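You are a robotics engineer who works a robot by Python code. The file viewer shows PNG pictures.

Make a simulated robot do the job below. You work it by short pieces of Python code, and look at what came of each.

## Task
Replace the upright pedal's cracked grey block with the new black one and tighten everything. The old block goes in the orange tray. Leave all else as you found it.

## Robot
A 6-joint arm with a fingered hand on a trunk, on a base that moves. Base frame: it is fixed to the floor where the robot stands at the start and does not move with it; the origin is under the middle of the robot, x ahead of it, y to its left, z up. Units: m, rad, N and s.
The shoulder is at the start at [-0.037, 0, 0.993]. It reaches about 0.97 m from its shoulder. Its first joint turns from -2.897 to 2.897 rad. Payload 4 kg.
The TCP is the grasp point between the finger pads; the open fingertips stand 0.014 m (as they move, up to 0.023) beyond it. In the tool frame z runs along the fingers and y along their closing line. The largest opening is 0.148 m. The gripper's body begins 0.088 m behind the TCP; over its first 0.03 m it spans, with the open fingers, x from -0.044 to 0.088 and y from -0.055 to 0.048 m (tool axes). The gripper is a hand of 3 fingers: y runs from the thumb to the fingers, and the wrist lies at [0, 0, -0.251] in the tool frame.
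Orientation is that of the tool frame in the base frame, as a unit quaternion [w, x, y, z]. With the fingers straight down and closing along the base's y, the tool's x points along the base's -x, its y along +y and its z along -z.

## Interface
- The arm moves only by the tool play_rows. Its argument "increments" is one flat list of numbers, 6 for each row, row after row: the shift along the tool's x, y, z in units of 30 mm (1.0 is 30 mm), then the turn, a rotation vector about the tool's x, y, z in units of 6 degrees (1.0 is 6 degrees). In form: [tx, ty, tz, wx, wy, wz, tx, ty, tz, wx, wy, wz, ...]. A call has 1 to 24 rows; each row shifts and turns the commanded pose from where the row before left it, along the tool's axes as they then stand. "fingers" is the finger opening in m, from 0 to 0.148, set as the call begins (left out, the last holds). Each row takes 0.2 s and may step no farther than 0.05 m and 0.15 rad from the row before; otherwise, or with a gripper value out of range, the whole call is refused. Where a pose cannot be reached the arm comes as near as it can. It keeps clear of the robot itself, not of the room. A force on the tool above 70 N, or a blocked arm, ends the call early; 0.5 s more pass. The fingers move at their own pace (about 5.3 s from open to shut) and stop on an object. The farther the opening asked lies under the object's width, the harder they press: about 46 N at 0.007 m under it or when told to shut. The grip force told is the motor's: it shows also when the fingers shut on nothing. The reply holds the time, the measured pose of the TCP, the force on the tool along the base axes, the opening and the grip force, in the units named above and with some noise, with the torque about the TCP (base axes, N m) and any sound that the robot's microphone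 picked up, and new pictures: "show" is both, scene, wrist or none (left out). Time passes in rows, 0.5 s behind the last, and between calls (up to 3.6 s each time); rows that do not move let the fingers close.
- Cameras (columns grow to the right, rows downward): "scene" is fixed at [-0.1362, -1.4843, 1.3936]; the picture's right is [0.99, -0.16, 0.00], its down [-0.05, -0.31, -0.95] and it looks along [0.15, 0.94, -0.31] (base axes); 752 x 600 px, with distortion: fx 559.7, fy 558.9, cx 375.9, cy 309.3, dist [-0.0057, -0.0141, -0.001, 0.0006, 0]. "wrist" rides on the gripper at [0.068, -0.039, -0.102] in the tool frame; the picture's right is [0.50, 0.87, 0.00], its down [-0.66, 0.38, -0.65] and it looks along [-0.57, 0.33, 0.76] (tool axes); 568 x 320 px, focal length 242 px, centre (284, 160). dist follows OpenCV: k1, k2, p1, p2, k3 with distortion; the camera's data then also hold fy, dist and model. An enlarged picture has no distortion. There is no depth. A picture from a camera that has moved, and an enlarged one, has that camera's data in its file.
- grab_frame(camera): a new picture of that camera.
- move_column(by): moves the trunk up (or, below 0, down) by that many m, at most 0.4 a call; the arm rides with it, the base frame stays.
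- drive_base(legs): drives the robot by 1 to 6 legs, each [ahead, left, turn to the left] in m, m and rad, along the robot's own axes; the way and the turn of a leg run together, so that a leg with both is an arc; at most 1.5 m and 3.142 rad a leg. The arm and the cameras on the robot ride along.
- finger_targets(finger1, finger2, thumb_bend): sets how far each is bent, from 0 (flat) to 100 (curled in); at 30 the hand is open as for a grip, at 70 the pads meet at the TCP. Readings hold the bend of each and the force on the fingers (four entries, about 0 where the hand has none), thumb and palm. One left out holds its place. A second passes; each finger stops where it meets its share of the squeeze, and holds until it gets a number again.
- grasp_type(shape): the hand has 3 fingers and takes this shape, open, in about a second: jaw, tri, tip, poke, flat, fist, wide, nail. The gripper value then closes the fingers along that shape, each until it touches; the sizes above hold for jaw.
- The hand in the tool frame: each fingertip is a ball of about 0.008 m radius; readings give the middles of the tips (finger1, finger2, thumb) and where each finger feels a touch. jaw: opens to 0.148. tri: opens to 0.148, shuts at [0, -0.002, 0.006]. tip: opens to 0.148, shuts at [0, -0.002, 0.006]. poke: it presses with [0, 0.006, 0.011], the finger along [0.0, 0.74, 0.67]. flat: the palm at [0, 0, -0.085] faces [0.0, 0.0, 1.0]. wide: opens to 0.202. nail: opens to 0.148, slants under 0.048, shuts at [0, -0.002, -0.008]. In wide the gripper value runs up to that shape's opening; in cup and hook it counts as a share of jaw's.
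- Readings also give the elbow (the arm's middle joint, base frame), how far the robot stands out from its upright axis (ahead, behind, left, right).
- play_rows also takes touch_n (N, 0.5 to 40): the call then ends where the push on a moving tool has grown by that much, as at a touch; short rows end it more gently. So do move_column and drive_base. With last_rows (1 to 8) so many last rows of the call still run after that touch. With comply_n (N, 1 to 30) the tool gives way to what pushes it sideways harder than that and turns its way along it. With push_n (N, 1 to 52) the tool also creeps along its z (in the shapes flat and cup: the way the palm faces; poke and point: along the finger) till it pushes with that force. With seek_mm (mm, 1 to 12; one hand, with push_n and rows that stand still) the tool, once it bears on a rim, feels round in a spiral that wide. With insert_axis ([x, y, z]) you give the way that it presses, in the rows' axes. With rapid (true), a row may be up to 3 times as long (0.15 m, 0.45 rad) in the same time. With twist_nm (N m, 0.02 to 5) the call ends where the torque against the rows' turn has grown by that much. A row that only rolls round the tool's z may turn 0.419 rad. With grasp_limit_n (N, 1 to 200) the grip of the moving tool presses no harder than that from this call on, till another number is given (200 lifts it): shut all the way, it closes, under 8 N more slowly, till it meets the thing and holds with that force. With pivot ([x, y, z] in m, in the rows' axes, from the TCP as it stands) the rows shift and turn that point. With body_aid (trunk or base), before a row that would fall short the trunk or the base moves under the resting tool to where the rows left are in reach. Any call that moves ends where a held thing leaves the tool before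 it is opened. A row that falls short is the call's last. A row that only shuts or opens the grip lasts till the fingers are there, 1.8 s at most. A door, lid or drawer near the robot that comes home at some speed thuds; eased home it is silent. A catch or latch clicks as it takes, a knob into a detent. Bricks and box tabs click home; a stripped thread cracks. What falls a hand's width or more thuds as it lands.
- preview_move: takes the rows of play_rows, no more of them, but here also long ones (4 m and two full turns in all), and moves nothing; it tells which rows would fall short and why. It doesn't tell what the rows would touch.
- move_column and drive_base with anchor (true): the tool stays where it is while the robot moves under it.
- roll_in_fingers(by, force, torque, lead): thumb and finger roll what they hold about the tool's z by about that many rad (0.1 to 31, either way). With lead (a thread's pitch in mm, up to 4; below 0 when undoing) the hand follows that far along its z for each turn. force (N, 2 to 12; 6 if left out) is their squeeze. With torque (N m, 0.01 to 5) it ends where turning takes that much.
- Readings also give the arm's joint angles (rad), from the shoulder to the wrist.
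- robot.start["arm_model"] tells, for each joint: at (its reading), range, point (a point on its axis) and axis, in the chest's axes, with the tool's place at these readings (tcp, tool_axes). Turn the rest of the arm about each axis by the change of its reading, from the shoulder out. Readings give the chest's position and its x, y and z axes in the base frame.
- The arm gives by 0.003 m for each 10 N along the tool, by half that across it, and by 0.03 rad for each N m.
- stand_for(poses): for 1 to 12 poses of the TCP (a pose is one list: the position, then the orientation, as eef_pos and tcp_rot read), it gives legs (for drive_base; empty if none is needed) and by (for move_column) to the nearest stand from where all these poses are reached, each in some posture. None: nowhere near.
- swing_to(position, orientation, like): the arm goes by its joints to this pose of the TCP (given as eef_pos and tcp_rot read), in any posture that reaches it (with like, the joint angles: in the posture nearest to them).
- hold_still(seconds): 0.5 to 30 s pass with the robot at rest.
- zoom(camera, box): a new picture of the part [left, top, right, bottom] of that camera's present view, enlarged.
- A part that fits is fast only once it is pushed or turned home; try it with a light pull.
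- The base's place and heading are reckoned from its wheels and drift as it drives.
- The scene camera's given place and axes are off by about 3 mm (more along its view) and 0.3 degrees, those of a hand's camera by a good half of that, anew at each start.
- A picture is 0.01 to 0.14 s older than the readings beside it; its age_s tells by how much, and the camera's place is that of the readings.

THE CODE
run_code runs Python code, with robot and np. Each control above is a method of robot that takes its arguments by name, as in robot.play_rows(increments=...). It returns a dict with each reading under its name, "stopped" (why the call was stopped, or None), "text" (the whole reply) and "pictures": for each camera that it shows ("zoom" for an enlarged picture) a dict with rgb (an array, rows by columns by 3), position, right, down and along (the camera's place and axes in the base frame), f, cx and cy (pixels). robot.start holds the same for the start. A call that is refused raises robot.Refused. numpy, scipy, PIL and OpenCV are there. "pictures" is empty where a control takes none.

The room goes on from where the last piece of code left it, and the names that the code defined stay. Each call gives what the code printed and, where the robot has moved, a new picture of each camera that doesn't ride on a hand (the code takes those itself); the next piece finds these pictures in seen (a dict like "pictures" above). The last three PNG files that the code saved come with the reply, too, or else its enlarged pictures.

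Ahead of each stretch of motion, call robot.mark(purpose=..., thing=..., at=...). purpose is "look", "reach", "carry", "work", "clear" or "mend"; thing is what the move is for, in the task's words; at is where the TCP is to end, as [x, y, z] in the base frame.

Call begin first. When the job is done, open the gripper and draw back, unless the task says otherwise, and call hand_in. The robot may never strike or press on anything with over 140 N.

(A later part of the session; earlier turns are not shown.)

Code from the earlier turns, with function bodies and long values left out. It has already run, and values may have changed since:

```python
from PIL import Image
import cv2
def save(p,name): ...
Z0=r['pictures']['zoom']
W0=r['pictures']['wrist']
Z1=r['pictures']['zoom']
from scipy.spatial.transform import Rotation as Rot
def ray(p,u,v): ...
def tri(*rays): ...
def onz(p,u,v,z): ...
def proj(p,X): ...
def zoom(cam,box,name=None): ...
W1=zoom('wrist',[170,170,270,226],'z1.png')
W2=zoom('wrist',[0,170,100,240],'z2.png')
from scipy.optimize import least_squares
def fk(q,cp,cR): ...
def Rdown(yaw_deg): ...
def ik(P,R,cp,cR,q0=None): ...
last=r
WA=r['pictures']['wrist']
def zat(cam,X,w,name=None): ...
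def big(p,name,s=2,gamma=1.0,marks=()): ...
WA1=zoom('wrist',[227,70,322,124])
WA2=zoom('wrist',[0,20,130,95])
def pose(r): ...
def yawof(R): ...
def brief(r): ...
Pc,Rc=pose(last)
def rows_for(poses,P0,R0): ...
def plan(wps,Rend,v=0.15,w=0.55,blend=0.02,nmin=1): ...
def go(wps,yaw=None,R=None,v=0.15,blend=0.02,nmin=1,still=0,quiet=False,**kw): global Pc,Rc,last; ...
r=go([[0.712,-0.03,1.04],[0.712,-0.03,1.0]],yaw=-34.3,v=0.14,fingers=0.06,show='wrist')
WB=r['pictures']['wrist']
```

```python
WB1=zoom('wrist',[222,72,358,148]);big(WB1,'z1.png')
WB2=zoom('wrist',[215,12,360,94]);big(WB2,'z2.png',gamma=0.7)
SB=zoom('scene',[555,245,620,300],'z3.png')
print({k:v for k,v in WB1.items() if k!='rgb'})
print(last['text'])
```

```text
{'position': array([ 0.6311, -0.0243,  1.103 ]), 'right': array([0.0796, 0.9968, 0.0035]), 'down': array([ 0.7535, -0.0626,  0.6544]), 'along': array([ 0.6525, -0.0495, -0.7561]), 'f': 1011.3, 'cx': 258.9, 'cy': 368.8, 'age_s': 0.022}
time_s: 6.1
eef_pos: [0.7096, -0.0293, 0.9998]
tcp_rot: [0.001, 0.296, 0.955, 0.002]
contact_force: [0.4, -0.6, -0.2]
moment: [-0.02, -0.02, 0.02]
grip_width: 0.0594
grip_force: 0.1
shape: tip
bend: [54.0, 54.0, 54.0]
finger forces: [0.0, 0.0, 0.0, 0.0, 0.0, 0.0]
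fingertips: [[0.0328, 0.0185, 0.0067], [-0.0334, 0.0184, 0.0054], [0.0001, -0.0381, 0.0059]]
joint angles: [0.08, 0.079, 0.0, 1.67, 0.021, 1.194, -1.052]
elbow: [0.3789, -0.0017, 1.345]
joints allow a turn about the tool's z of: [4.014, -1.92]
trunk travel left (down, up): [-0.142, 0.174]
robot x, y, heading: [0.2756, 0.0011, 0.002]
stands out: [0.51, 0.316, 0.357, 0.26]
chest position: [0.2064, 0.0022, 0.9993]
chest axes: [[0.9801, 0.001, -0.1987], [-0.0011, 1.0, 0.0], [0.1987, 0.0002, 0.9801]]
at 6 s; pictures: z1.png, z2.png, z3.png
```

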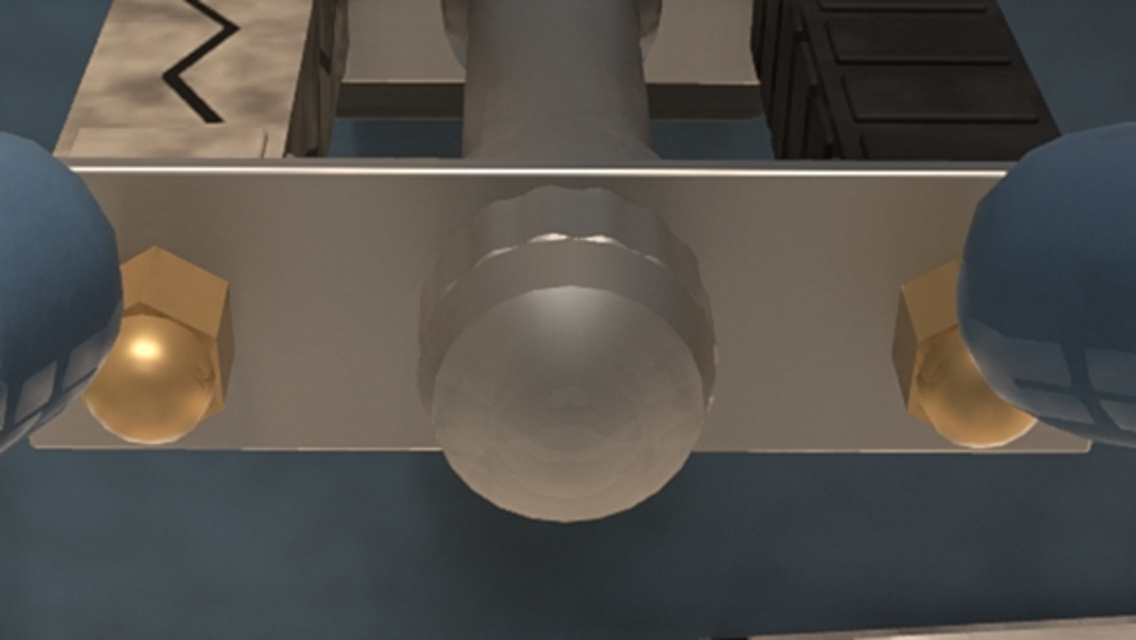

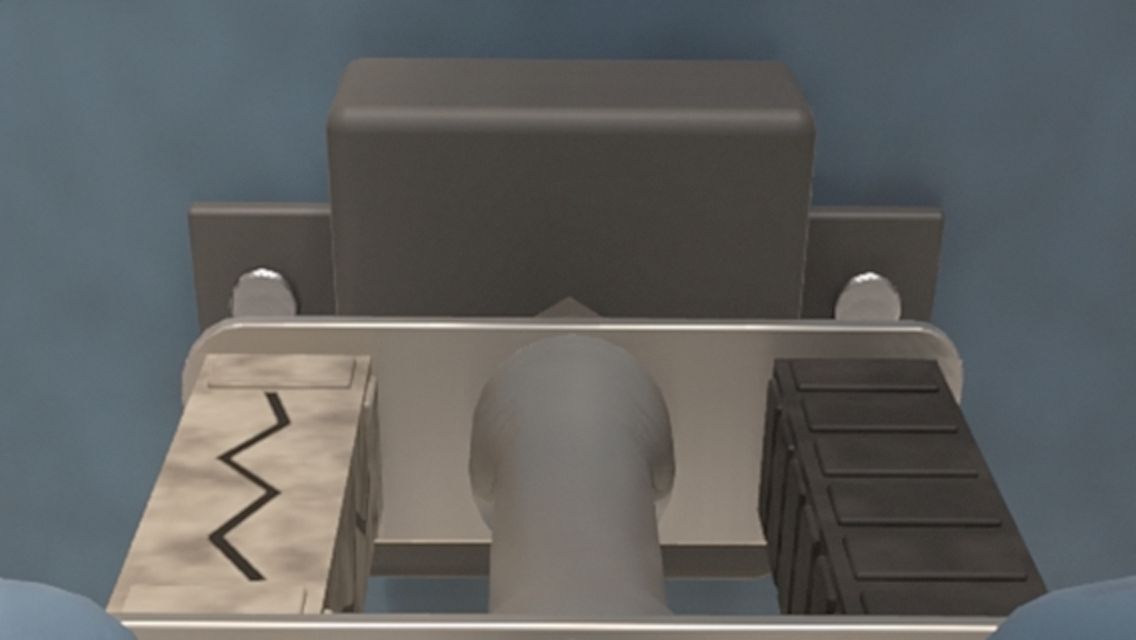

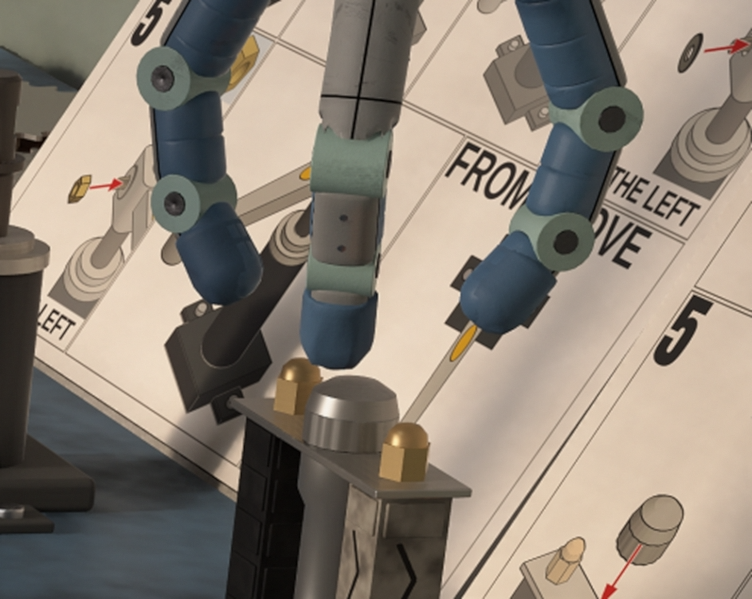

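```python
def tips(r):
    P,R=pose(r);return [P+R@np.array(t) for t in r['fingertips']]
for t in tips(last): print(t,proj(SB,t),proj(WB,t)*2)
def R2(p,u,v): return ray(p,u/2,v/2)
print('nutN',tri(R2(WB1,150,378),R2(WA2,142,345)),tri(R2(WB1,150,378),ray(SB,408,443)))
print('nutF',tri(R2(WB1,981,381),ray(SB,300,378)))
print('corner bn',tri(R2(WB1,30,447),ray(SB,471,488)))
print('corner fn',tri(R2(WA2,77,156),ray(SB,381,491)))
print('crack',tri(R2(WB2,221,457),R2(WA2,458,124)),tri(R2(WB2,212,537),R2(WA2,355,174)),tri(R2(WB2,371,356),R2(WA2,724,126)))
for z in [0.946,0.948,0.950]:
    print(z,[onz(WB1,u/2,v/2,z) for u,v in [(30,447),(1090,452),(100,168),(1000,171)]])
    print('   nuts',onz(WB1,75,189,z+0.0105),onz(WB1,981/2,381/2,z+0.0105),'cap top',onz(WB1,567/2,399/2,z+0.019),'cap rim',onz(WB1,567/2,403/2,z+0.016))
big(SB,'z3.png',s=1.5,marks=tips(last))
WB3=zoom('wrist',[180,75,390,200]);big(WB3,'z1.png',marks=tips(last))
```

```text
[0.693  0.0045 0.9932] [235.8021 256.4422] [700.0533 212.7985]
[ 0.7476 -0.033   0.9945] [497.2461 277.5633] [568.6753 372.8768]
[ 0.688  -0.0606  0.9937] [340.8069 315.2191] [440.1805 214.9632]
nutN (array([ 0.7127, -0.0598,  0.9617]), [3.909373455089112e-06, 3.909373454850162e-06]) (array([ 0.713 , -0.0601,  0.9586]), [0.0013055635545744084, 0.0013055635545742821])
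nutF (array([0.7193, 0.0077, 0.9577]), [0.0014184634330540265, 0.0014184634330543177])
corner bn (array([ 0.724 , -0.0742,  0.9499]), [0.001361225171224388, 0.0013612251712244619])
corner fn (array([ 0.6994, -0.0722,  0.9496]), [0.0009841517512242436, 0.000984151751223979])
crack (array([ 0.7023, -0.0626,  0.9063]), [0.00020368822532888792, 0.00020368822532866807]) (array([ 0.7024, -0.0609,  0.9269]), [0.0001525862280361285, 0.00015258622803602715]) (array([ 0.7036, -0.0491,  0.8743]), [0.00018894130397126106, 0.00018894130397121276])
0.946 [array([ 0.728 , -0.0761,  0.946 ]), array([0.7364, 0.0204, 0.946 ]), array([ 0.7018, -0.064 ,  0.946 ]), array([0.7081, 0.0101, 0.946 ])]
   nuts [ 0.7157 -0.0612  0.9565] [0.7216 0.0076 0.9565] cap top [ 0.7153 -0.0267  0.965 ] cap rim [ 0.7175 -0.0267  0.962 ]
0.948 [array([ 0.7267, -0.0755,  0.948 ]), array([0.7351, 0.0198, 0.948 ]), array([ 0.7009, -0.0635,  0.948 ]), array([0.7071, 0.0097, 0.948 ])]
   nuts [ 0.7145 -0.0607  0.9585] [0.7204 0.0072 0.9585] cap top [ 0.7141 -0.0266  0.967 ] cap rim [ 0.7163 -0.0267  0.964 ]
0.95 [array([ 0.7255, -0.0748,  0.95  ]), array([0.7338, 0.0193, 0.95  ]), array([ 0.7  , -0.063,  0.95 ]), array([0.7061, 0.0092, 0.95  ])]
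   nuts [ 0.7134 -0.0601  0.9605] [0.7191 0.0068 0.9605] cap top [ 0.7129 -0.0266  0.969 ] cap rim [ 0.7151 -0.0267  0.966 ]
at 6 s; pictures: z3.png, z1.png
```

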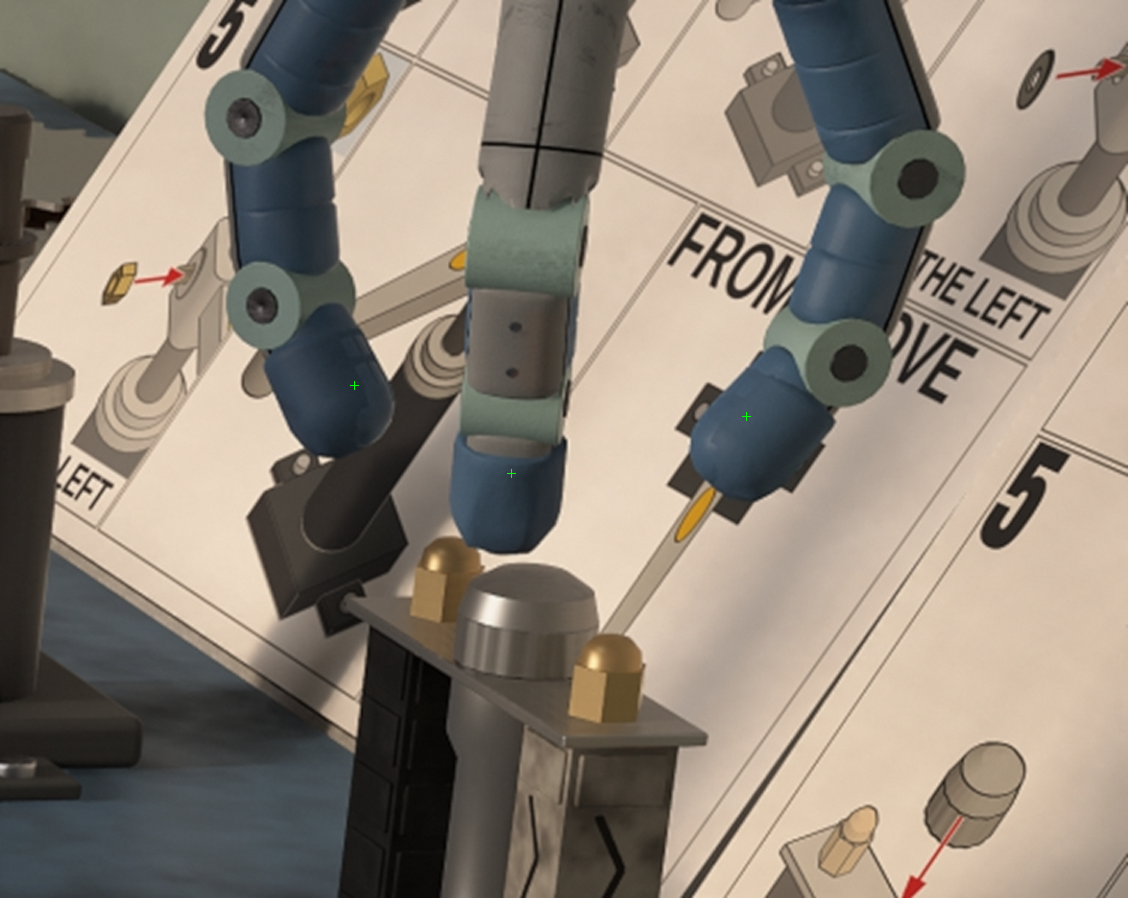

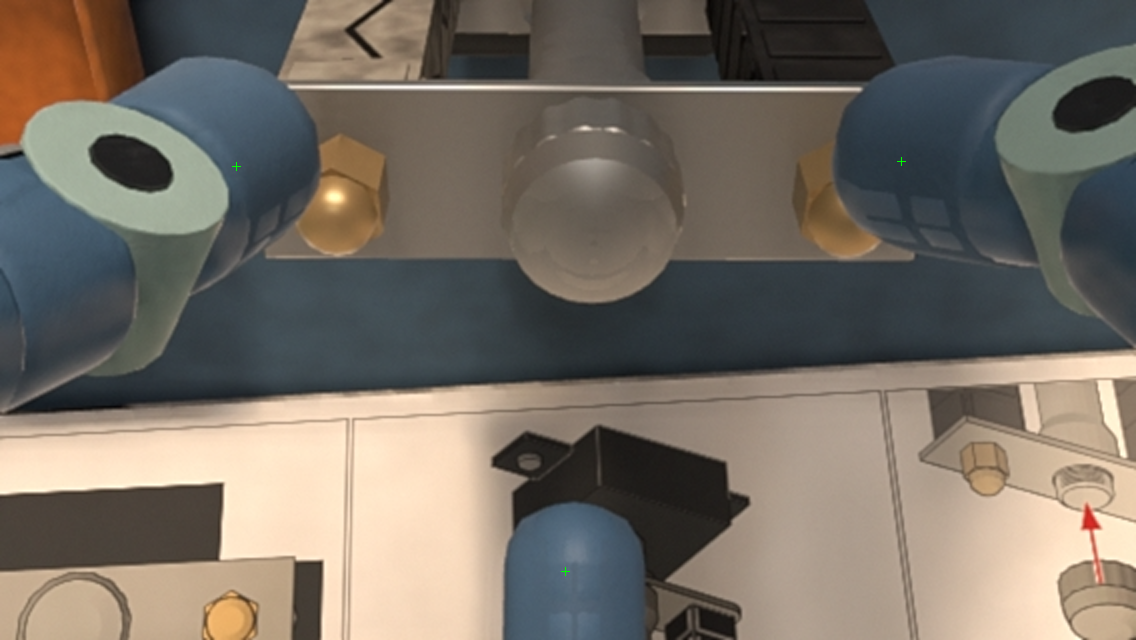

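```python
NN=np.array([0.7125,-0.0597]);NF=np.array([0.7182,0.0065]);CC=(NN+NF)/2
robot.mark(purpose='reach',thing="near cap nut",at=[*NN,0.967])
r=go([[NN[0]+0.001,NN[1],0.995],[NN[0]+0.001,NN[1],0.984]],yaw=-5,v=0.05,fingers=0.021,show='wrist',nmin=7)
WC=r['pictures']['wrist']
WC1=zoom('wrist',[216,90,352,166]);big(WC1,'z1.png',marks=tips(last)+[[*NN,0.962]])
SC=zoom('scene',[560,258,612,300]);big(SC,'z3.png',s=1.3,marks=tips(last))
```

```text
t 7.8 P [ 0.7113 -0.0593  0.9819] yaw -5.2 z-axis [-0.0019  0.0021] F [-0.4, 0.3, -0.3] M [0.0, -0.01, 0.01] w 0.0211 gf 0.0 ff [0.0, 0.0, 0.1, 0.0, 0.0, 0.0] stop None
    fingertips: [[0.0151, 0.0086, 0.0062], [-0.0166, 0.0085, 0.0062], [0.0, -0.0188, 0.006]]
    joints allow a turn about the tool's z of: [4.538, -1.222]
at 8 s; pictures: scene, z1.png, z3.png
```

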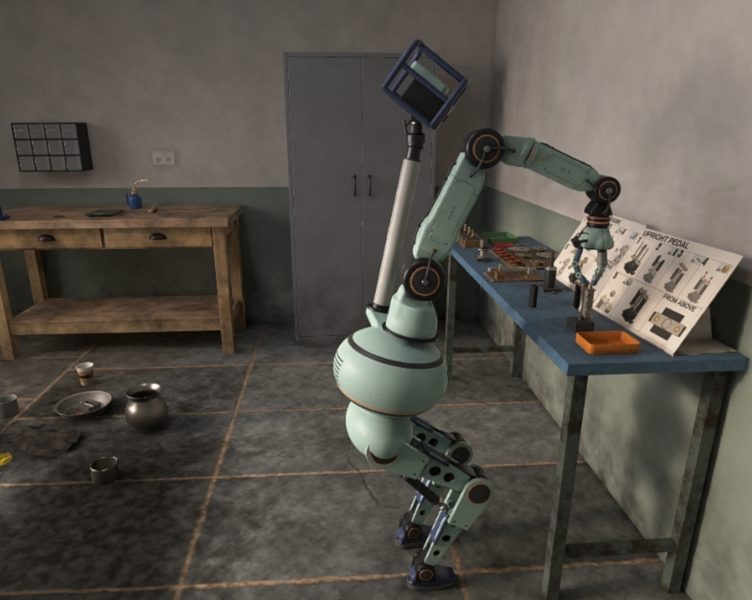

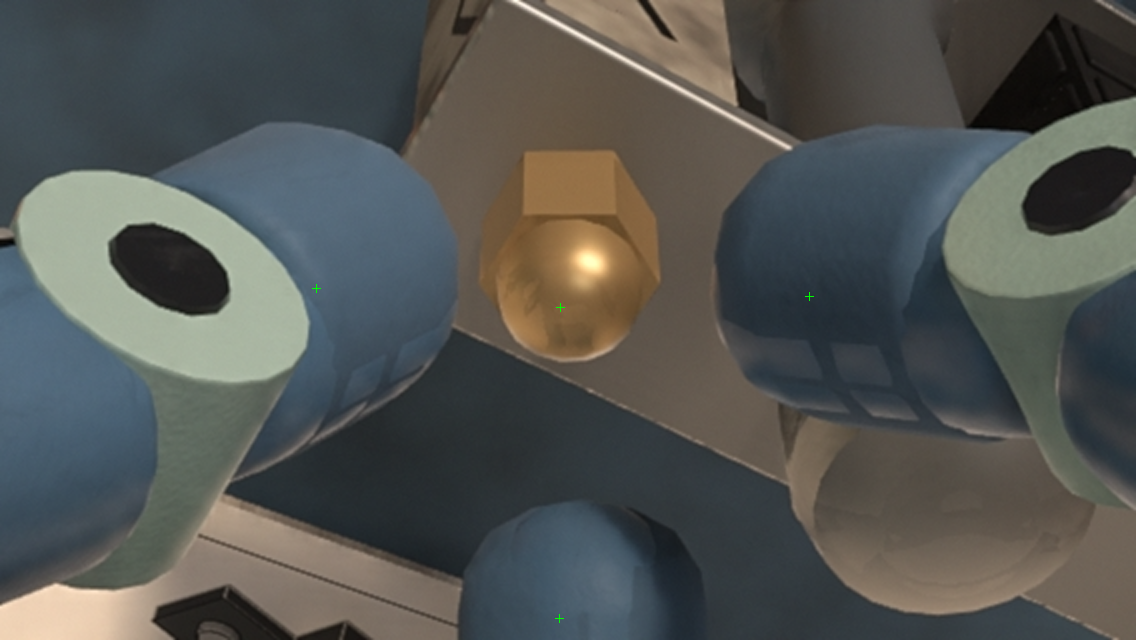

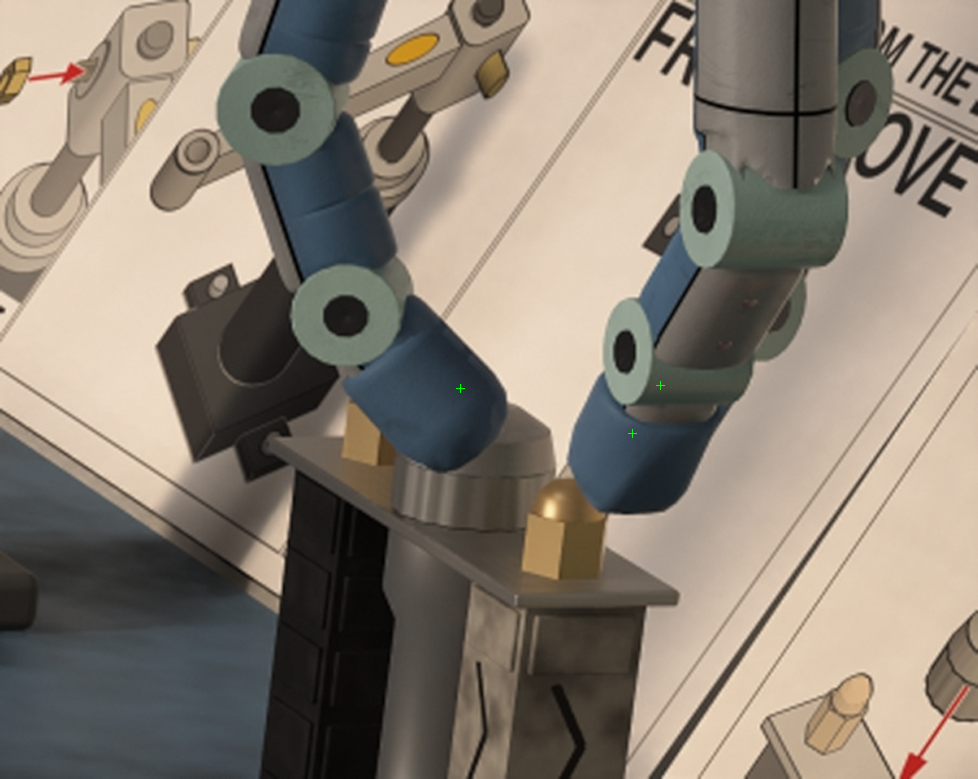

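```python
def camR(p): return np.array([p['right'],p['down'],p['along']]).T
P0,R0=pose(robot.start)
Rtc=R0.T@camR(W0);ttc=np.array([0.0676,-0.039,-0.102])
print(R0.T@(W0['position']-P0), pose(last)[1].T@(WC['position']-pose(last)[0]),pose(last)[1].T@(WC1['position']-pose(last)[0]),Rtc)
wc=np.zeros(6)
def cw(p,c=None):
    c=wc if c is None else c
    R=camR(p);q=dict(p);q['position']=np.array(p['position'])+R@c[:3]
    R=R@Rot.from_rotvec(c[3:]).as_matrix();q['right'],q['down'],q['along']=R.T
    return q
obs={'nut':[(W2,177,187),(WA2,71,172.5),(WB1,75,189),(WC1,571/2,288/2)],
 'fn':[(WA2,77/2,157/2),(W2,155,135)],
 'bn':[(WB1,15,447/2)],
 'c1':[(WB2,221/2,457/2),(WA2,458/2,124/2)],'c2':[(WB2,212/2,537/2),(WA2,355/2,174/2),(WB1,166/2,77/2)],'c3':[(WB2,371/2,356/2),(WA2,724/2,126/2)],
 'c4':[(WB1,213/2,122/2),(WC1,670/2,38/2),(WA2,351/2,223/2)],
 'blk':[(W1,232,233),(WA1,559/2,447/2)]}
obs.pop('bn')
keys=list(obs)
X0=[tri(*[ray(*o) for o in obs[k]])[0] for k in keys]
def toolcam(p):
    q=dict(p);q['position']=ttc;q['right'],q['down'],q['along']=Rtc.T;return q
def res(x):
    c=x[:6];out=list(c[:3]/0.0018)+list(c[3:]/0.003)
    for i,k in enumerate(keys):
        X=x[6+3*i:9+3*i]
        for p,u,v in obs[k]:
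            o,d=ray(cw(p,c),u,v);s=0.0003+0.001*np.linalg.norm(X-o)+(0.003 if (p is W1 or p is W2) else 0)
            out+=list(np.cross(X-o,d)/s)
    out.append((proj(cw(toolcam(WC1),c),[-0.0161,0.0093,0.006])[0]-582/2)/1)
    out.append((proj(cw(toolcam(WB3),c),[-0.033,0.01905,0.006])[0]-574/2)/1)
    return out
s=least_squares(res,np.r_[np.zeros(6),np.ravel(X0)],x_scale=0.001);print(s.x[:6],s.cost);print(dict(zip(keys,s.x[6:].reshape(-1,3))))
print(np.sqrt(np.diag(np.linalg.inv(s.jac.T@s.jac)))[:9])
wc=s.x[:6]
big(cw(WC1),'z1.png',marks=tips(last))
```

```text
[ 0.0672 -0.0386 -0.101 ] [ 0.0678 -0.0394 -0.1033] [ 0.0678 -0.0394 -0.1033] [[ 0.499  -0.6551 -0.5676]
 [ 0.8666  0.3767  0.3272]
 [-0.0006 -0.655   0.7556]]
[-0.001  -0.0003 -0.0004  0.0017 -0.0005  0.0025] 4.207960583665071
{'nut': array([ 0.7111, -0.0608,  0.9619]), 'fn': array([ 0.6983, -0.0729,  0.9513]), 'c1': array([ 0.701 , -0.0634,  0.9069]), 'c2': array([ 0.7011, -0.0618,  0.9273]), 'c3': array([ 0.7022, -0.0499,  0.875 ]), 'c4': array([ 0.7014, -0.0566,  0.9364]), 'blk': array([0.6625, 0.1969, 0.8976])}
[0.0004 0.0014 0.0015 0.0027 0.0026 0.0016 0.0008 0.0004 0.0021]
at 8 s; pictures: z1.png
```

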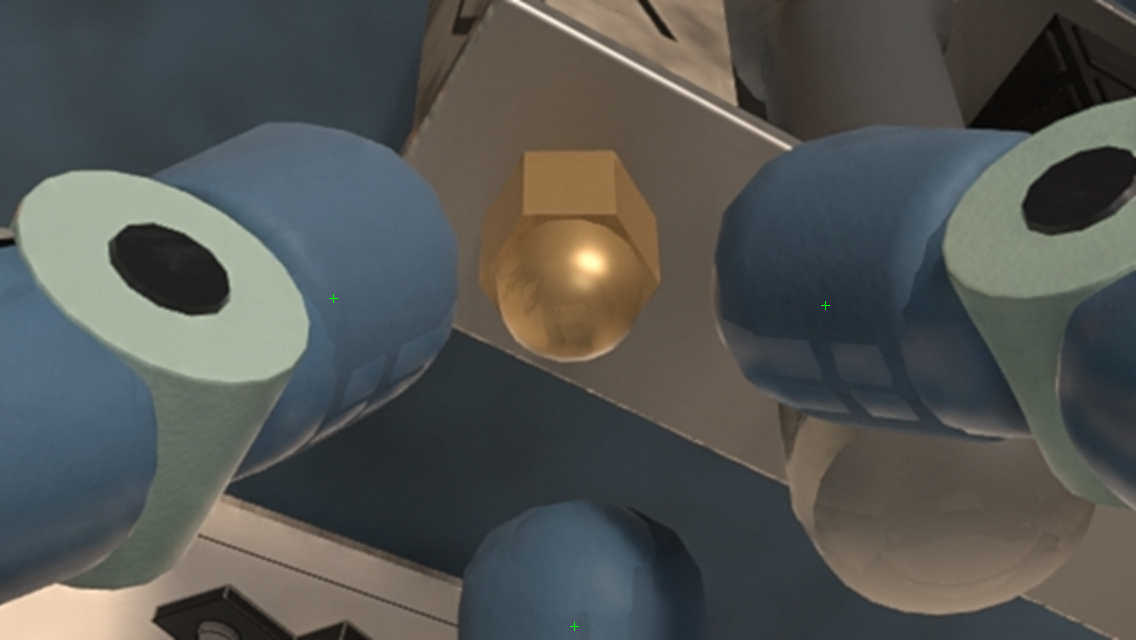

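```python
for i in range(3):
    r=robot.grab_frame(camera='wrist');print(r['text'][:300],r['pictures']['wrist']['position'],list(r.keys()))
print(last['text']);print(last['eef_pos'],last['tcp_rot'],Pc)
print(fk(last['joint angles'],np.array(last['chest position']),np.array(last['chest axes']).T))
r=robot.preview_move(increments=[0,0,0.5,0,0,0]);print(r['text'])
```

```text
taken [ 0.6404 -0.0927  1.0853] ['stopped', 'text', 'taken', 'pictures']
taken [ 0.6404 -0.0927  1.0853] ['stopped', 'text', 'taken', 'pictures']
taken [ 0.6404 -0.0927  1.0853] ['stopped', 'text', 'taken', 'pictures']
time_s: 7.8
eef_pos: [0.7113, -0.0593, 0.9819]
tcp_rot: [-0.001, 0.045, 0.999, 0.001]
contact_force: [-0.4, 0.3, -0.3]
moment: [0.0, -0.01, 0.01]
grip_width: 0.0211
grip_force: 0.0
shape: tip
bend: [65.0, 64.0, 64.0]
finger forces: [0.0, 0.0, 0.1, 0.0, 0.0, 0.0]
fingertips: [[0.0151, 0.0086, 0.0062], [-0.0166, 0.0085, 0.0062], [0.0, -0.0188, 0.006]]
joint angles: [0.147, 0.108, 0.0, 1.681, 0.03, 1.159, -1.637]
elbow: [0.3842, -0.0108, 1.3411]
joints allow a turn about the tool's z of: [4.538, -1.222]
trunk travel left (down, up): [-0.142, 0.174]
robot x, y, heading: [0.2756, 0.0011, 0.002]
stands out: [0.497, 0.316, 0.357, 0.26]
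chest position: [0.2065, 0.0022, 0.9993]
chest axes: [[0.98, 0.001, -0.1988], [-0.0011, 1.0, 0.0], [0.1988, 0.0002, 0.98]]
[0.7113, -0.0593, 0.9819] [-0.001, 0.045, 0.999, 0.001] [ 0.7135 -0.0597  0.984 ]
(array([ 0.7114, -0.0597,  0.9831]), array([[-0.996 ,  0.0887, -0.0046],
       [ 0.0888,  0.9961, -0.001 ],
       [ 0.0045, -0.0014, -0.9999]]))
every row is in reach
fingertips at the last pose, as now bent (base frame): [[0.698, -0.05, 0.962], [0.729, -0.053, 0.962], [0.711, -0.079, 0.962]]
at 8 s; pictures: scene
```

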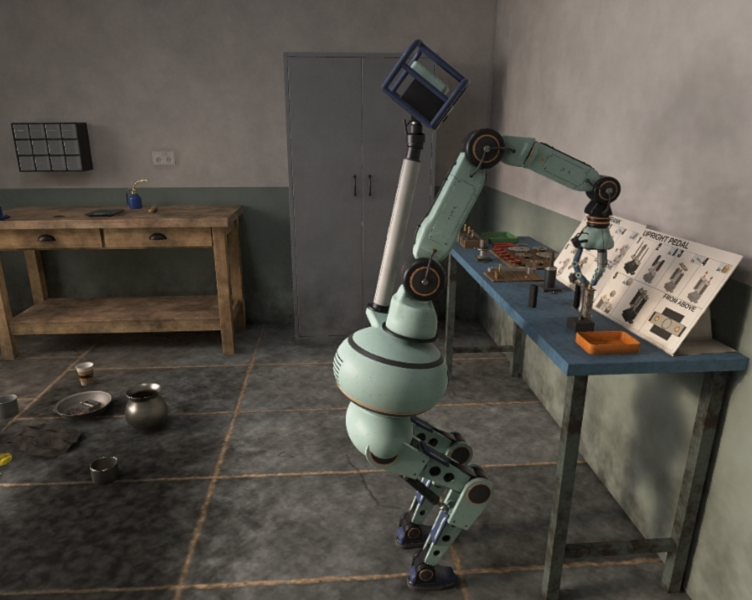

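```python
c30=np.sqrt(3)/2;sa=0.65493;ca=np.sqrt(1-sa*sa)
Rtc=np.array([[0.5,c30,0],[-ca*c30,ca*0.5,-sa],[-sa*c30,sa*0.5,ca]]).T
ttc=np.array([0.078*c30,-0.039,-0.102]);LOG=[]
def tcp_of(p):
    R=Rot.from_matrix(camR(p)@Rtc.T).as_matrix();return np.array(p['position'])-R@ttc,R
def tcp():
    return tcp_of(robot.grab_frame(camera='wrist')['pictures']['wrist'])
def st():
    P,R=tcp();LOG.append(R.T@(np.array(last['eef_pos'])-P))
    print('  TCP',P,'yaw %.2f'%yawof(R),'tilt',R[:2,2],'P-Pc',P-Pc);return P,R
P,R=st()
NN=np.array([0.7112,-0.0607])
b=P-Pc
r=go([np.r_[NN,0.976]-b,np.r_[NN,0.962]-b],v=0.015,touch_n=2.5);st()
WD=zoom('wrist',[216,90,352,166]);big(cw(WD),'z1.png',marks=tips(last))
SD=zoom('scene',[560,258,612,300]);big(SD,'z3.png',s=1.3,marks=tips(last))
```

```text
TCP [ 0.7106 -0.06    0.9829] yaw -5.07 tilt [-0.005  -0.0013] P-Pc [-0.0029 -0.0003 -0.0011]
t 9.9 P [ 0.7148 -0.06    0.9689] yaw -5.2 z-axis [-0.0039  0.0022] F [-0.4, 0.1, 0.0] M [-0.01, 0.02, -0.01] w 0.0217 gf 0.0 ff [0.6, 0.0, 0.0, 0.0, 0.0, 0.0] stop stopped in row 8: the force on the tool changed by as much as was asked; the commanded pose now lies on the row's line, as far along as the tool got
    fingertips: [[0.0158, 0.0098, 0.0063], [-0.0166, 0.0085, 0.0062], [0.0, -0.0188, 0.006]]
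    touch: [[0.013, 0.0106, 0.0148], -, -]
    joints allow a turn about the tool's z of: [4.538, -1.222]
    stopped in row 8: the force on the tool changed by as much as was asked; the commanded pose now lies on the row's line, as far along as the tool got
  TCP [ 0.7124 -0.0596  0.9696] yaw -5.18 tilt [-0.0046 -0.0003] P-Pc [-0.0024  0.0004  0.0007]
at 10 s; pictures: scene, z1.png, z3.png
```

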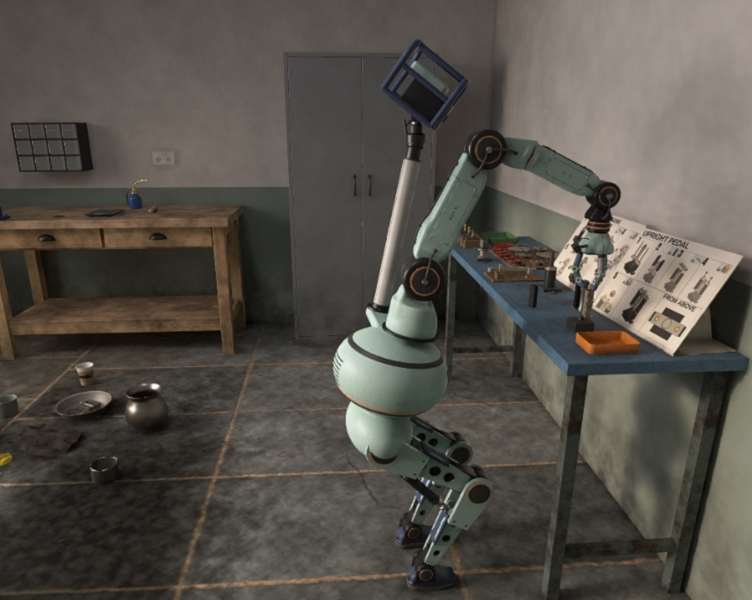

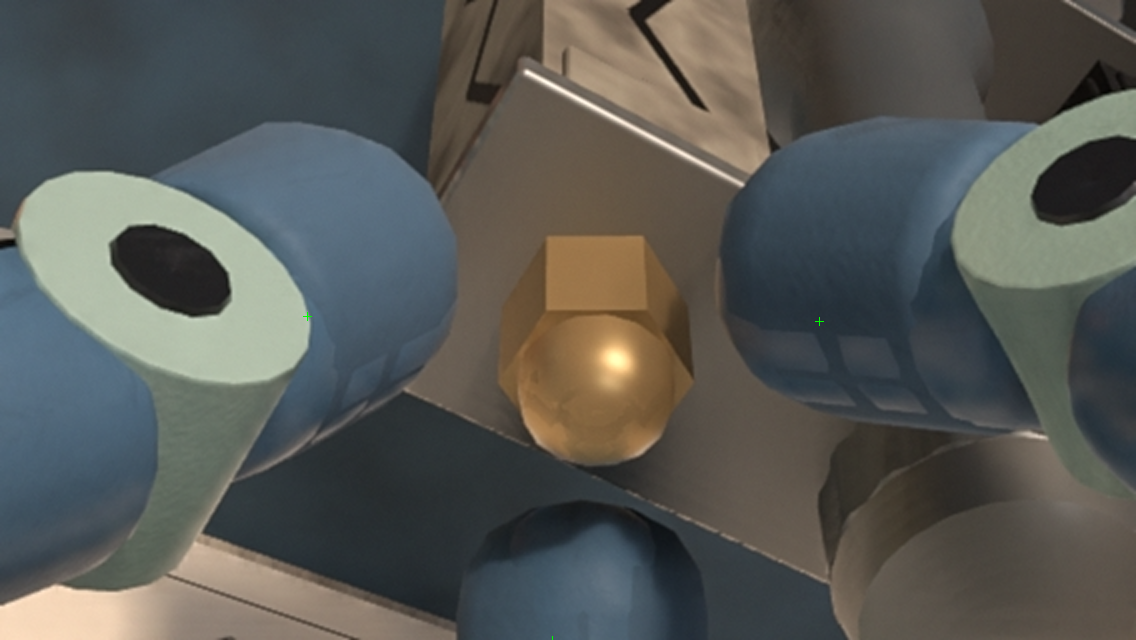

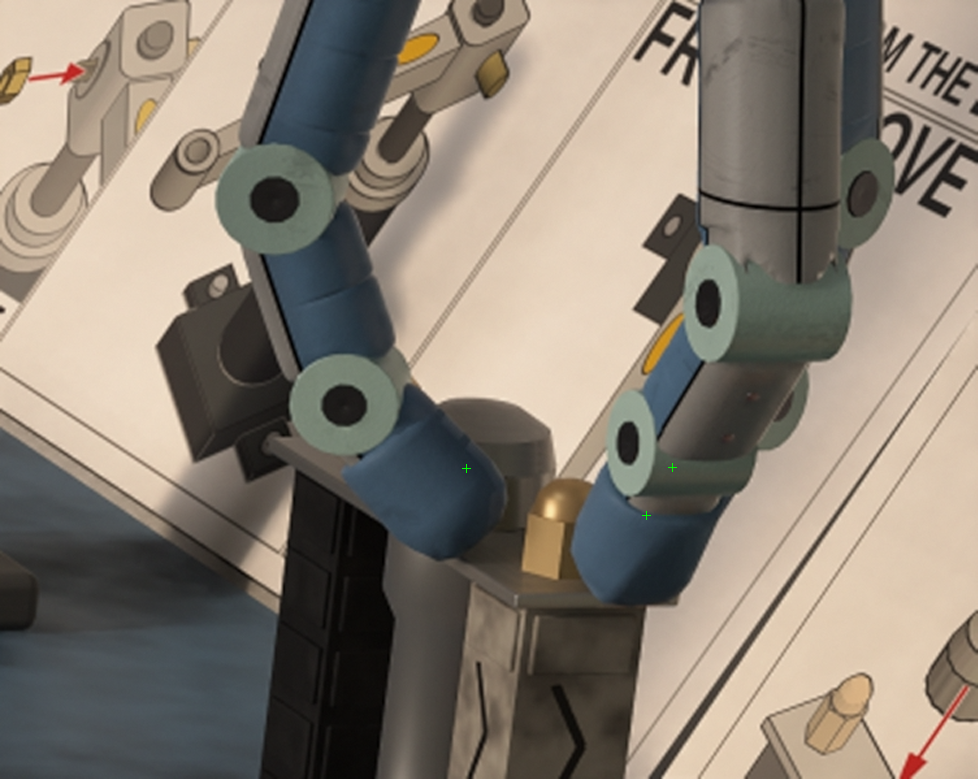

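```python
def TC(p): return cw(toolcam(p))
def tz(p,u,v,z,s=2): return onz(TC(p),u/s,v/s,z)*1000
for z in [0.0148,0.017]:
    a,b_=tz(WD,547,237,z),tz(WD,644,237,z);print(a,b_,np.linalg.norm(a-b_))
    for dz in [0.008,0.009,0.010]:
        l,r_=tz(WD,499,381,z-dz),tz(WD,694,379,z-dz);print('  ',dz,tz(WD,546,310,z-dz),tz(WD,647,309,z-dz),(l+r_)/2,np.linalg.norm(l-r_))
    print('corner',tz(WD,524,66,z),'edge',tz(WD,742,183,z),'back',tz(WD,407,392,z),tz(WD,828,582,z))
def fkp(r): return fk(r['joint angles'],np.array(r['chest position']),np.array(r['chest axes']).T)[0]
print(fkp(last))
r=robot.preview_move(increments=[0,0,0,0,0,0]);print(r['text'])
```

```text
[ 5.9647 -6.2287 14.8   ] [ 9.1704 -0.6386 14.8   ] 6.444066942840758
   0.008 [ 5.4966 -5.9764  6.8   ] [ 8.7565 -0.4418  6.8   ] [ 2.431  -0.4557  6.8   ] 12.74443535616419
   0.009 [ 6.0658 -6.29    5.8   ] [ 9.2958 -0.8063  5.8   ] [ 3.0284 -0.82    5.8   ] 12.627397894578458
   0.01 [ 6.635  -6.6036  4.8   ] [ 9.835  -1.1707  4.8   ] [ 3.6257 -1.1843  4.8   ] 12.510360432992734
corner [ 15.9373 -13.5181  14.8   ] edge [15.802  2.799 14.8  ] back [-9.8749 -8.6073 14.8   ] [-9.6911 27.2256 14.8   ]
[ 4.8071 -5.5908 17.    ] [ 8.073   0.1046 17.    ] 6.565349455519221
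   0.008 [ 4.2444 -5.2865  9.    ] [7.5702 0.3599 9.    ] [1.1169 0.3457 9.    ] 13.001917771652792
   0.009 [ 4.8136 -5.6001  8.    ] [ 8.1095 -0.0045  8.    ] [ 1.7142 -0.0186  8.    ] 12.884880310067064
   0.01 [ 5.3828 -5.9137  7.    ] [ 8.6487 -0.369   7.    ] [ 2.3116 -0.3829  7.    ] 12.767842848481333
corner [ 14.9674 -13.0174  17.    ] edge [14.8295  3.6068 17.    ] back [-11.3307  -8.0142  17.    ] [-11.1434  28.4931  17.    ]
[ 0.7137 -0.0603  0.9689]
every row is in reach
fingertips at the last pose, as now bent (base frame): [[0.698, -0.05, 0.963], [0.73, -0.053, 0.963], [0.711, -0.08, 0.963]]
at 10 s; pictures: scene
```

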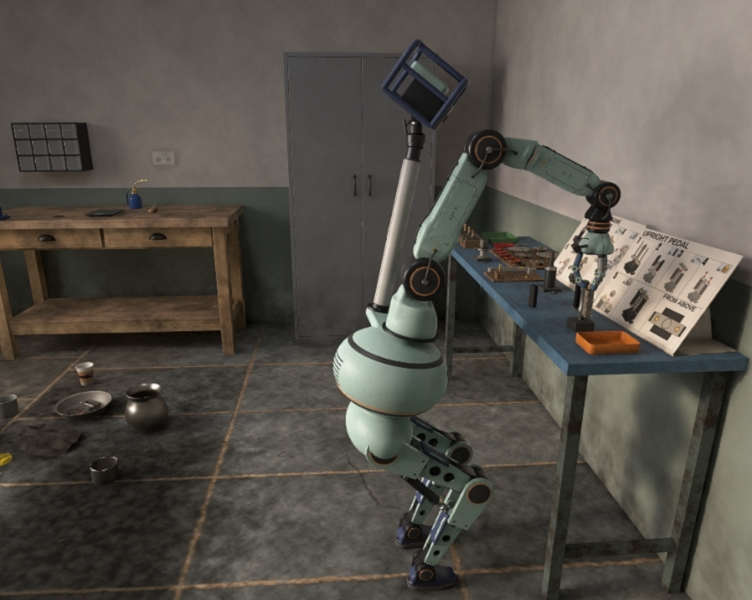

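```python
Rc=Rdown(-5);Pc=np.array([0.7135,-0.0603,0.9690])
r=go([Pc+Rc@np.array([0.0015,0.0002,-0.0006])],fingers=0.0,grasp_limit_n=6,still=3);st();print(fkp(last))
WE=zoom('wrist',[216,90,352,166]);big(WE,'z1.png')
```

```text
t 11.2 P [ 0.7121 -0.0618  0.9707] yaw -5.2 z-axis [-0.0039  0.0022] F [0.7, 1.2, 0.6] M [-0.01, -0.01, 0.0] w 0.011 gf 5.1 ff [4.7, 3.3, 0.0, 0.0, 3.8, 0.0] stop None
    mean force: [0.74, 0.17, 0.61]
    fingertips: [[0.0104, 0.0053, 0.0052], [-0.0108, 0.0052, 0.004], [0.0001, -0.0112, 0.0052]]
    touch: [[0.0046, 0.0026, 0.0065], [-0.0057, 0.0032, 0.0058], [0.0004, -0.005, 0.0064]]
    joints allow a turn about the tool's z of: [4.538, -1.222]
  TCP [ 0.7117 -0.0623  0.9698] yaw -5.18 tilt [-0.0043 -0.0021] P-Pc [-0.0004 -0.0023  0.0002]
[ 0.7116 -0.0605  0.9695]
at 11 s; pictures: scene, z1.png
```

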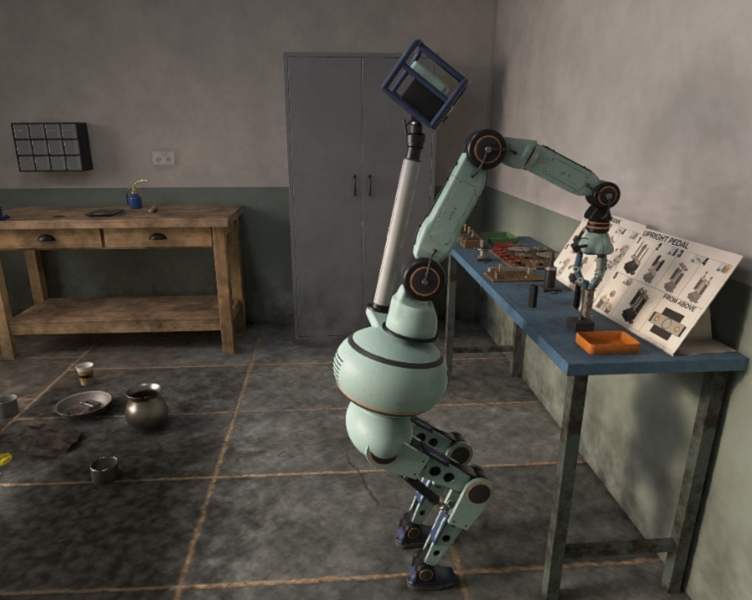

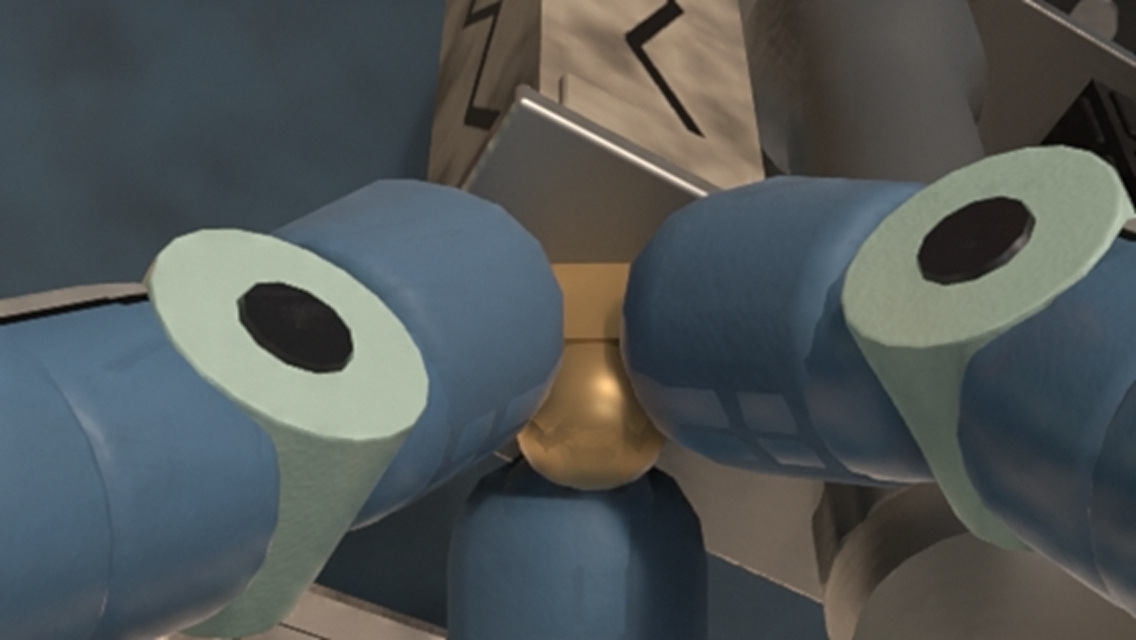

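```python
def sync(r):
    global Pc,Rc,last
    last=r;Pc=fkp(r);Rc=Rdown(yawof(pose(r)[1]))
robot.mark(purpose='work',thing="near cap nut",at=[0.7116,-0.0605,0.975])
r=robot.roll_in_fingers(by=-0.45,force=10,lead=-0.8);brief(r);sync(r);print(Pc,r['joint angles']);print(r.keys())
WF=zoom('wrist',[216,90,352,166]);big(WF,'z1.png')
SD=zoom('scene',[560,258,612,300],'z3.png')
```

```text
t 15.0 P [ 0.7121 -0.0616  0.9712] yaw 20.5 z-axis [-0.0039 -0.0007] F [-0.3, -0.4, 0.7] M [0.0, 0.03, 0.02] w 0.0178 gf 0.1 ff [0.0, 0.2, 0.0, 0.0, 0.0, 0.1] stop None
    mean force: [-0.03, 0.23, -0.01]
    fingertips: [[0.0146, 0.008, 0.0061], [-0.0143, 0.0077, 0.0057], [0.0003, -0.0165, 0.0049]]
    fingers rolled: -0.454
    strokes: 1
[ 0.7117 -0.0607  0.9699] [0.148, 0.119, 0.0, 1.705, 0.03, 1.122, -2.086]
dict_keys(['stopped', 'text', 'time_s', 'eef_pos', 'tcp_rot', 'contact_force', 'mean force', 'moment', 'grip_width', 'grip_force', 'shape', 'bend', 'finger forces', 'fingertips', 'joint angles', 'elbow', 'trunk travel left (down, up)', 'robot x, y, heading', 'stands out', 'chest position', 'chest axes', 'fingers rolled', 'strokes', 'pictures'])
at 15 s; pictures: scene, z1.png, z3.png
```

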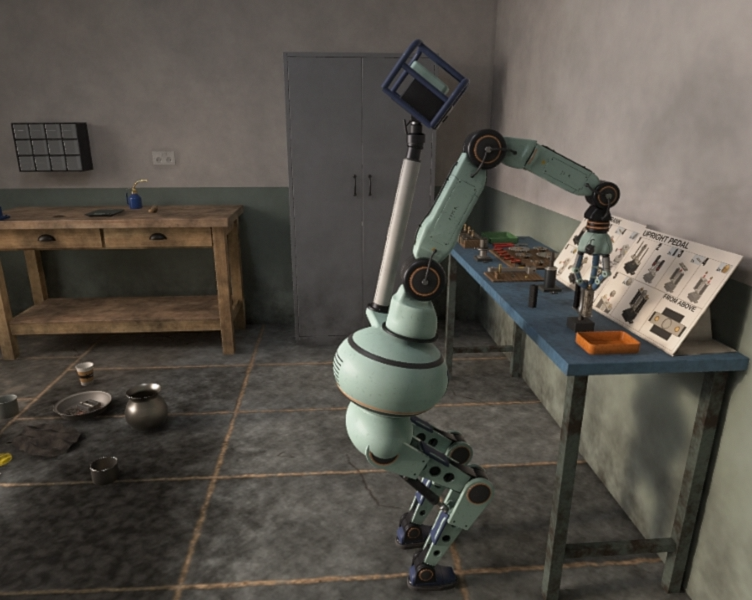

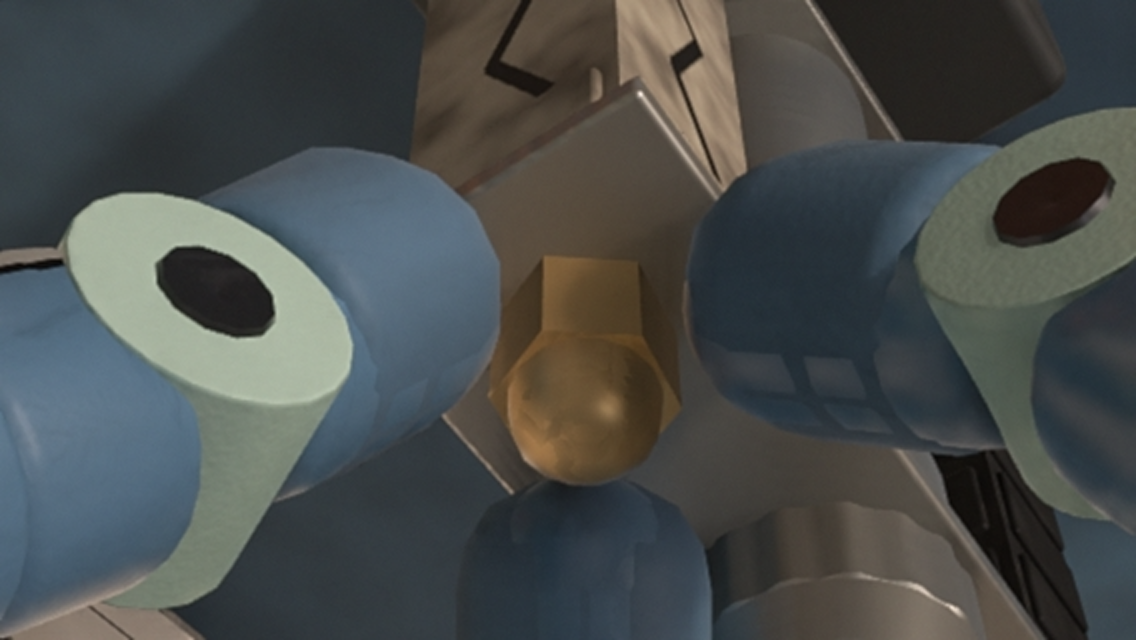

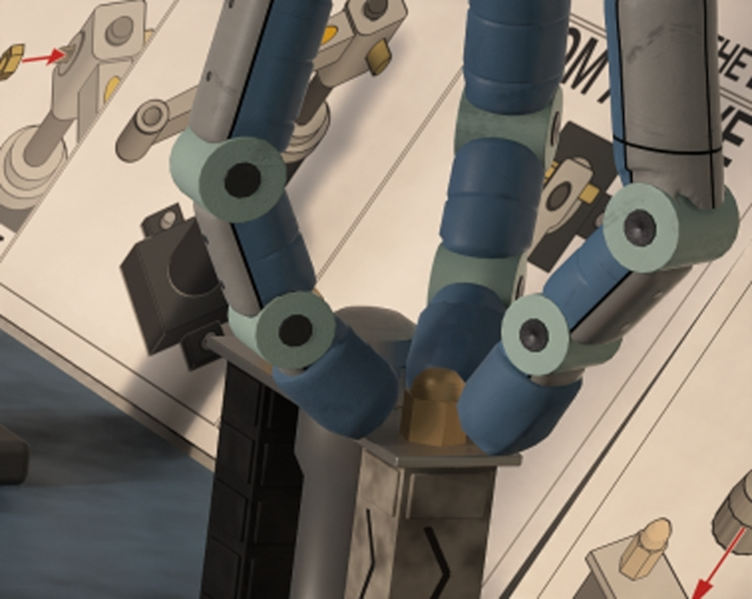

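```python
CP=np.array([0.2064,0.0022,0.9993]);CRm=Rot.from_matrix(np.array(last['chest axes']).T).as_matrix()
def fkq(q):
    P,R=fk(q,CP,CRm);return P,Rot.from_matrix(R).as_matrix()
def withpose(p,P,R=None):
    if R is None: R=tcp_of(p)[1]
    q=dict(p);q['position']=P+R@ttc;q['right'],q['down'],q['along']=(R@Rtc).T;return q
PA=fkq([-0.552,-0.194,0,1.738,-0.106,1.426,-1.012])[0];PB=fkq([0.08,0.079,0,1.67,0.021,1.194,-1.052])[0]
PC_=np.array([0.7114,-0.0597,0.9831]);PD=np.array([0.7137,-0.0603,0.9689]);PF=np.array([0.7117,-0.0607,0.9699])
print(PA,PB)
a2,b1,b2,c1,d1,f1=withpose(WA2,PA),withpose(WB1,PB),withpose(WB2,PB),withpose(WC1,PC_),withpose(WD,PD),withpose(WF,PF)
obs={'nut':[(a2,142,345),(b1,150,378),(c1,571,288),(d1,596,388),(f1,585,409)],
 'fn':[(a2,77,157),(d1,524,66),(f1,638,87)],
 'c1':[(b2,221,457),(a2,458,124)],'c2':[(b2,212,537),(a2,355,174),(b1,166,77),(d1,635,13),(f1,675,62)],
 'c4':[(b1,213,122),(c1,670,38),(a2,351,223),(d1,701,108)]}
keys=list(obs);X0=[tri(*[R2(*o) for o in obs[k]])[0] for k in keys]
def res(x):
    c=x[:6];out=list(c[:3]/0.0018)+list(c[3:]/0.003)
    for i,k in enumerate(keys):
        X=x[6+3*i:9+3*i]
        for p,u,v in obs[k]:
            o,d=R2(cw(p,c),u,v);out+=list(np.cross(X-o,d)/(0.0003+0.001*np.linalg.norm(X-o)))
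    out.append((proj(cw(toolcam(WC1),c),[-0.0161,0.0093,0.006])[0]-582/2)/1)
    out.append((proj(cw(toolcam(WB3),c),[-0.033,0.01905,0.006])[0]-574/2)/1)
    out+=list((x[6:8]-[0.7117,-0.0606])/0.0003);out.append((x[11]-0.9541)/0.0006)
    return out
s=least_squares(res,np.r_[np.zeros(6),np.ravel(X0)],x_scale=0.001);print(s.x[:6],s.cost);print(dict(zip(keys,s.x[6:].reshape(-1,3))))
wc=s.x[:6];zd=s.x[8];zp=s.x[11]
n1=onz(cw(b1),75,189,zd);n2=onz(cw(b1),981/2,381/2,zd);print(n1,n2,np.linalg.norm(n1-n2),np.degrees(np.arctan2(*(n2-n1)[[1,0]])))
print([onz(cw(b1),u/2,v/2,zp) for u,v in [(30,447),(1090,452),(100,168),(1000,171)]])
cc=(n1+n2)/2
def ring(c,r,z,n=24): return [[c[0]+r*np.cos(t),c[1]+r*np.sin(t),z] for t in np.linspace(0,2*np.pi,n,endpoint=False)]
big(cw(b1),'z1.png',marks=ring(cc,0.012,zp)+ring(cc,0.012,zp+0.008)+ring(cc,0.0105,zp+0.014)+[[cc[0],cc[1],zp+0.017]])
```

```text
[0.5782 0.165  1.1037] [ 0.7093 -0.0295  1.    ]
[-0.001   0.0007 -0.0005 -0.0002 -0.0009  0.0018] 4.515458919356818
{'nut': array([ 0.7118, -0.0603,  0.9641]), 'fn': array([ 0.6981, -0.0717,  0.954 ]), 'c1': array([ 0.7015, -0.0625,  0.9096]), 'c2': array([ 0.702 , -0.0612,  0.9289]), 'c4': array([ 0.7026, -0.056 ,  0.9382])}
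[ 0.7118 -0.0597  0.9641] [0.7176 0.0055 0.9641] 0.06541984044713647 84.94353048782827
[array([ 0.7235, -0.0739,  0.954 ]), array([0.7317, 0.0176, 0.954 ]), array([ 0.6987, -0.0623,  0.954 ]), array([0.7048, 0.0079, 0.954 ])]
at 15 s; pictures: z1.png
```

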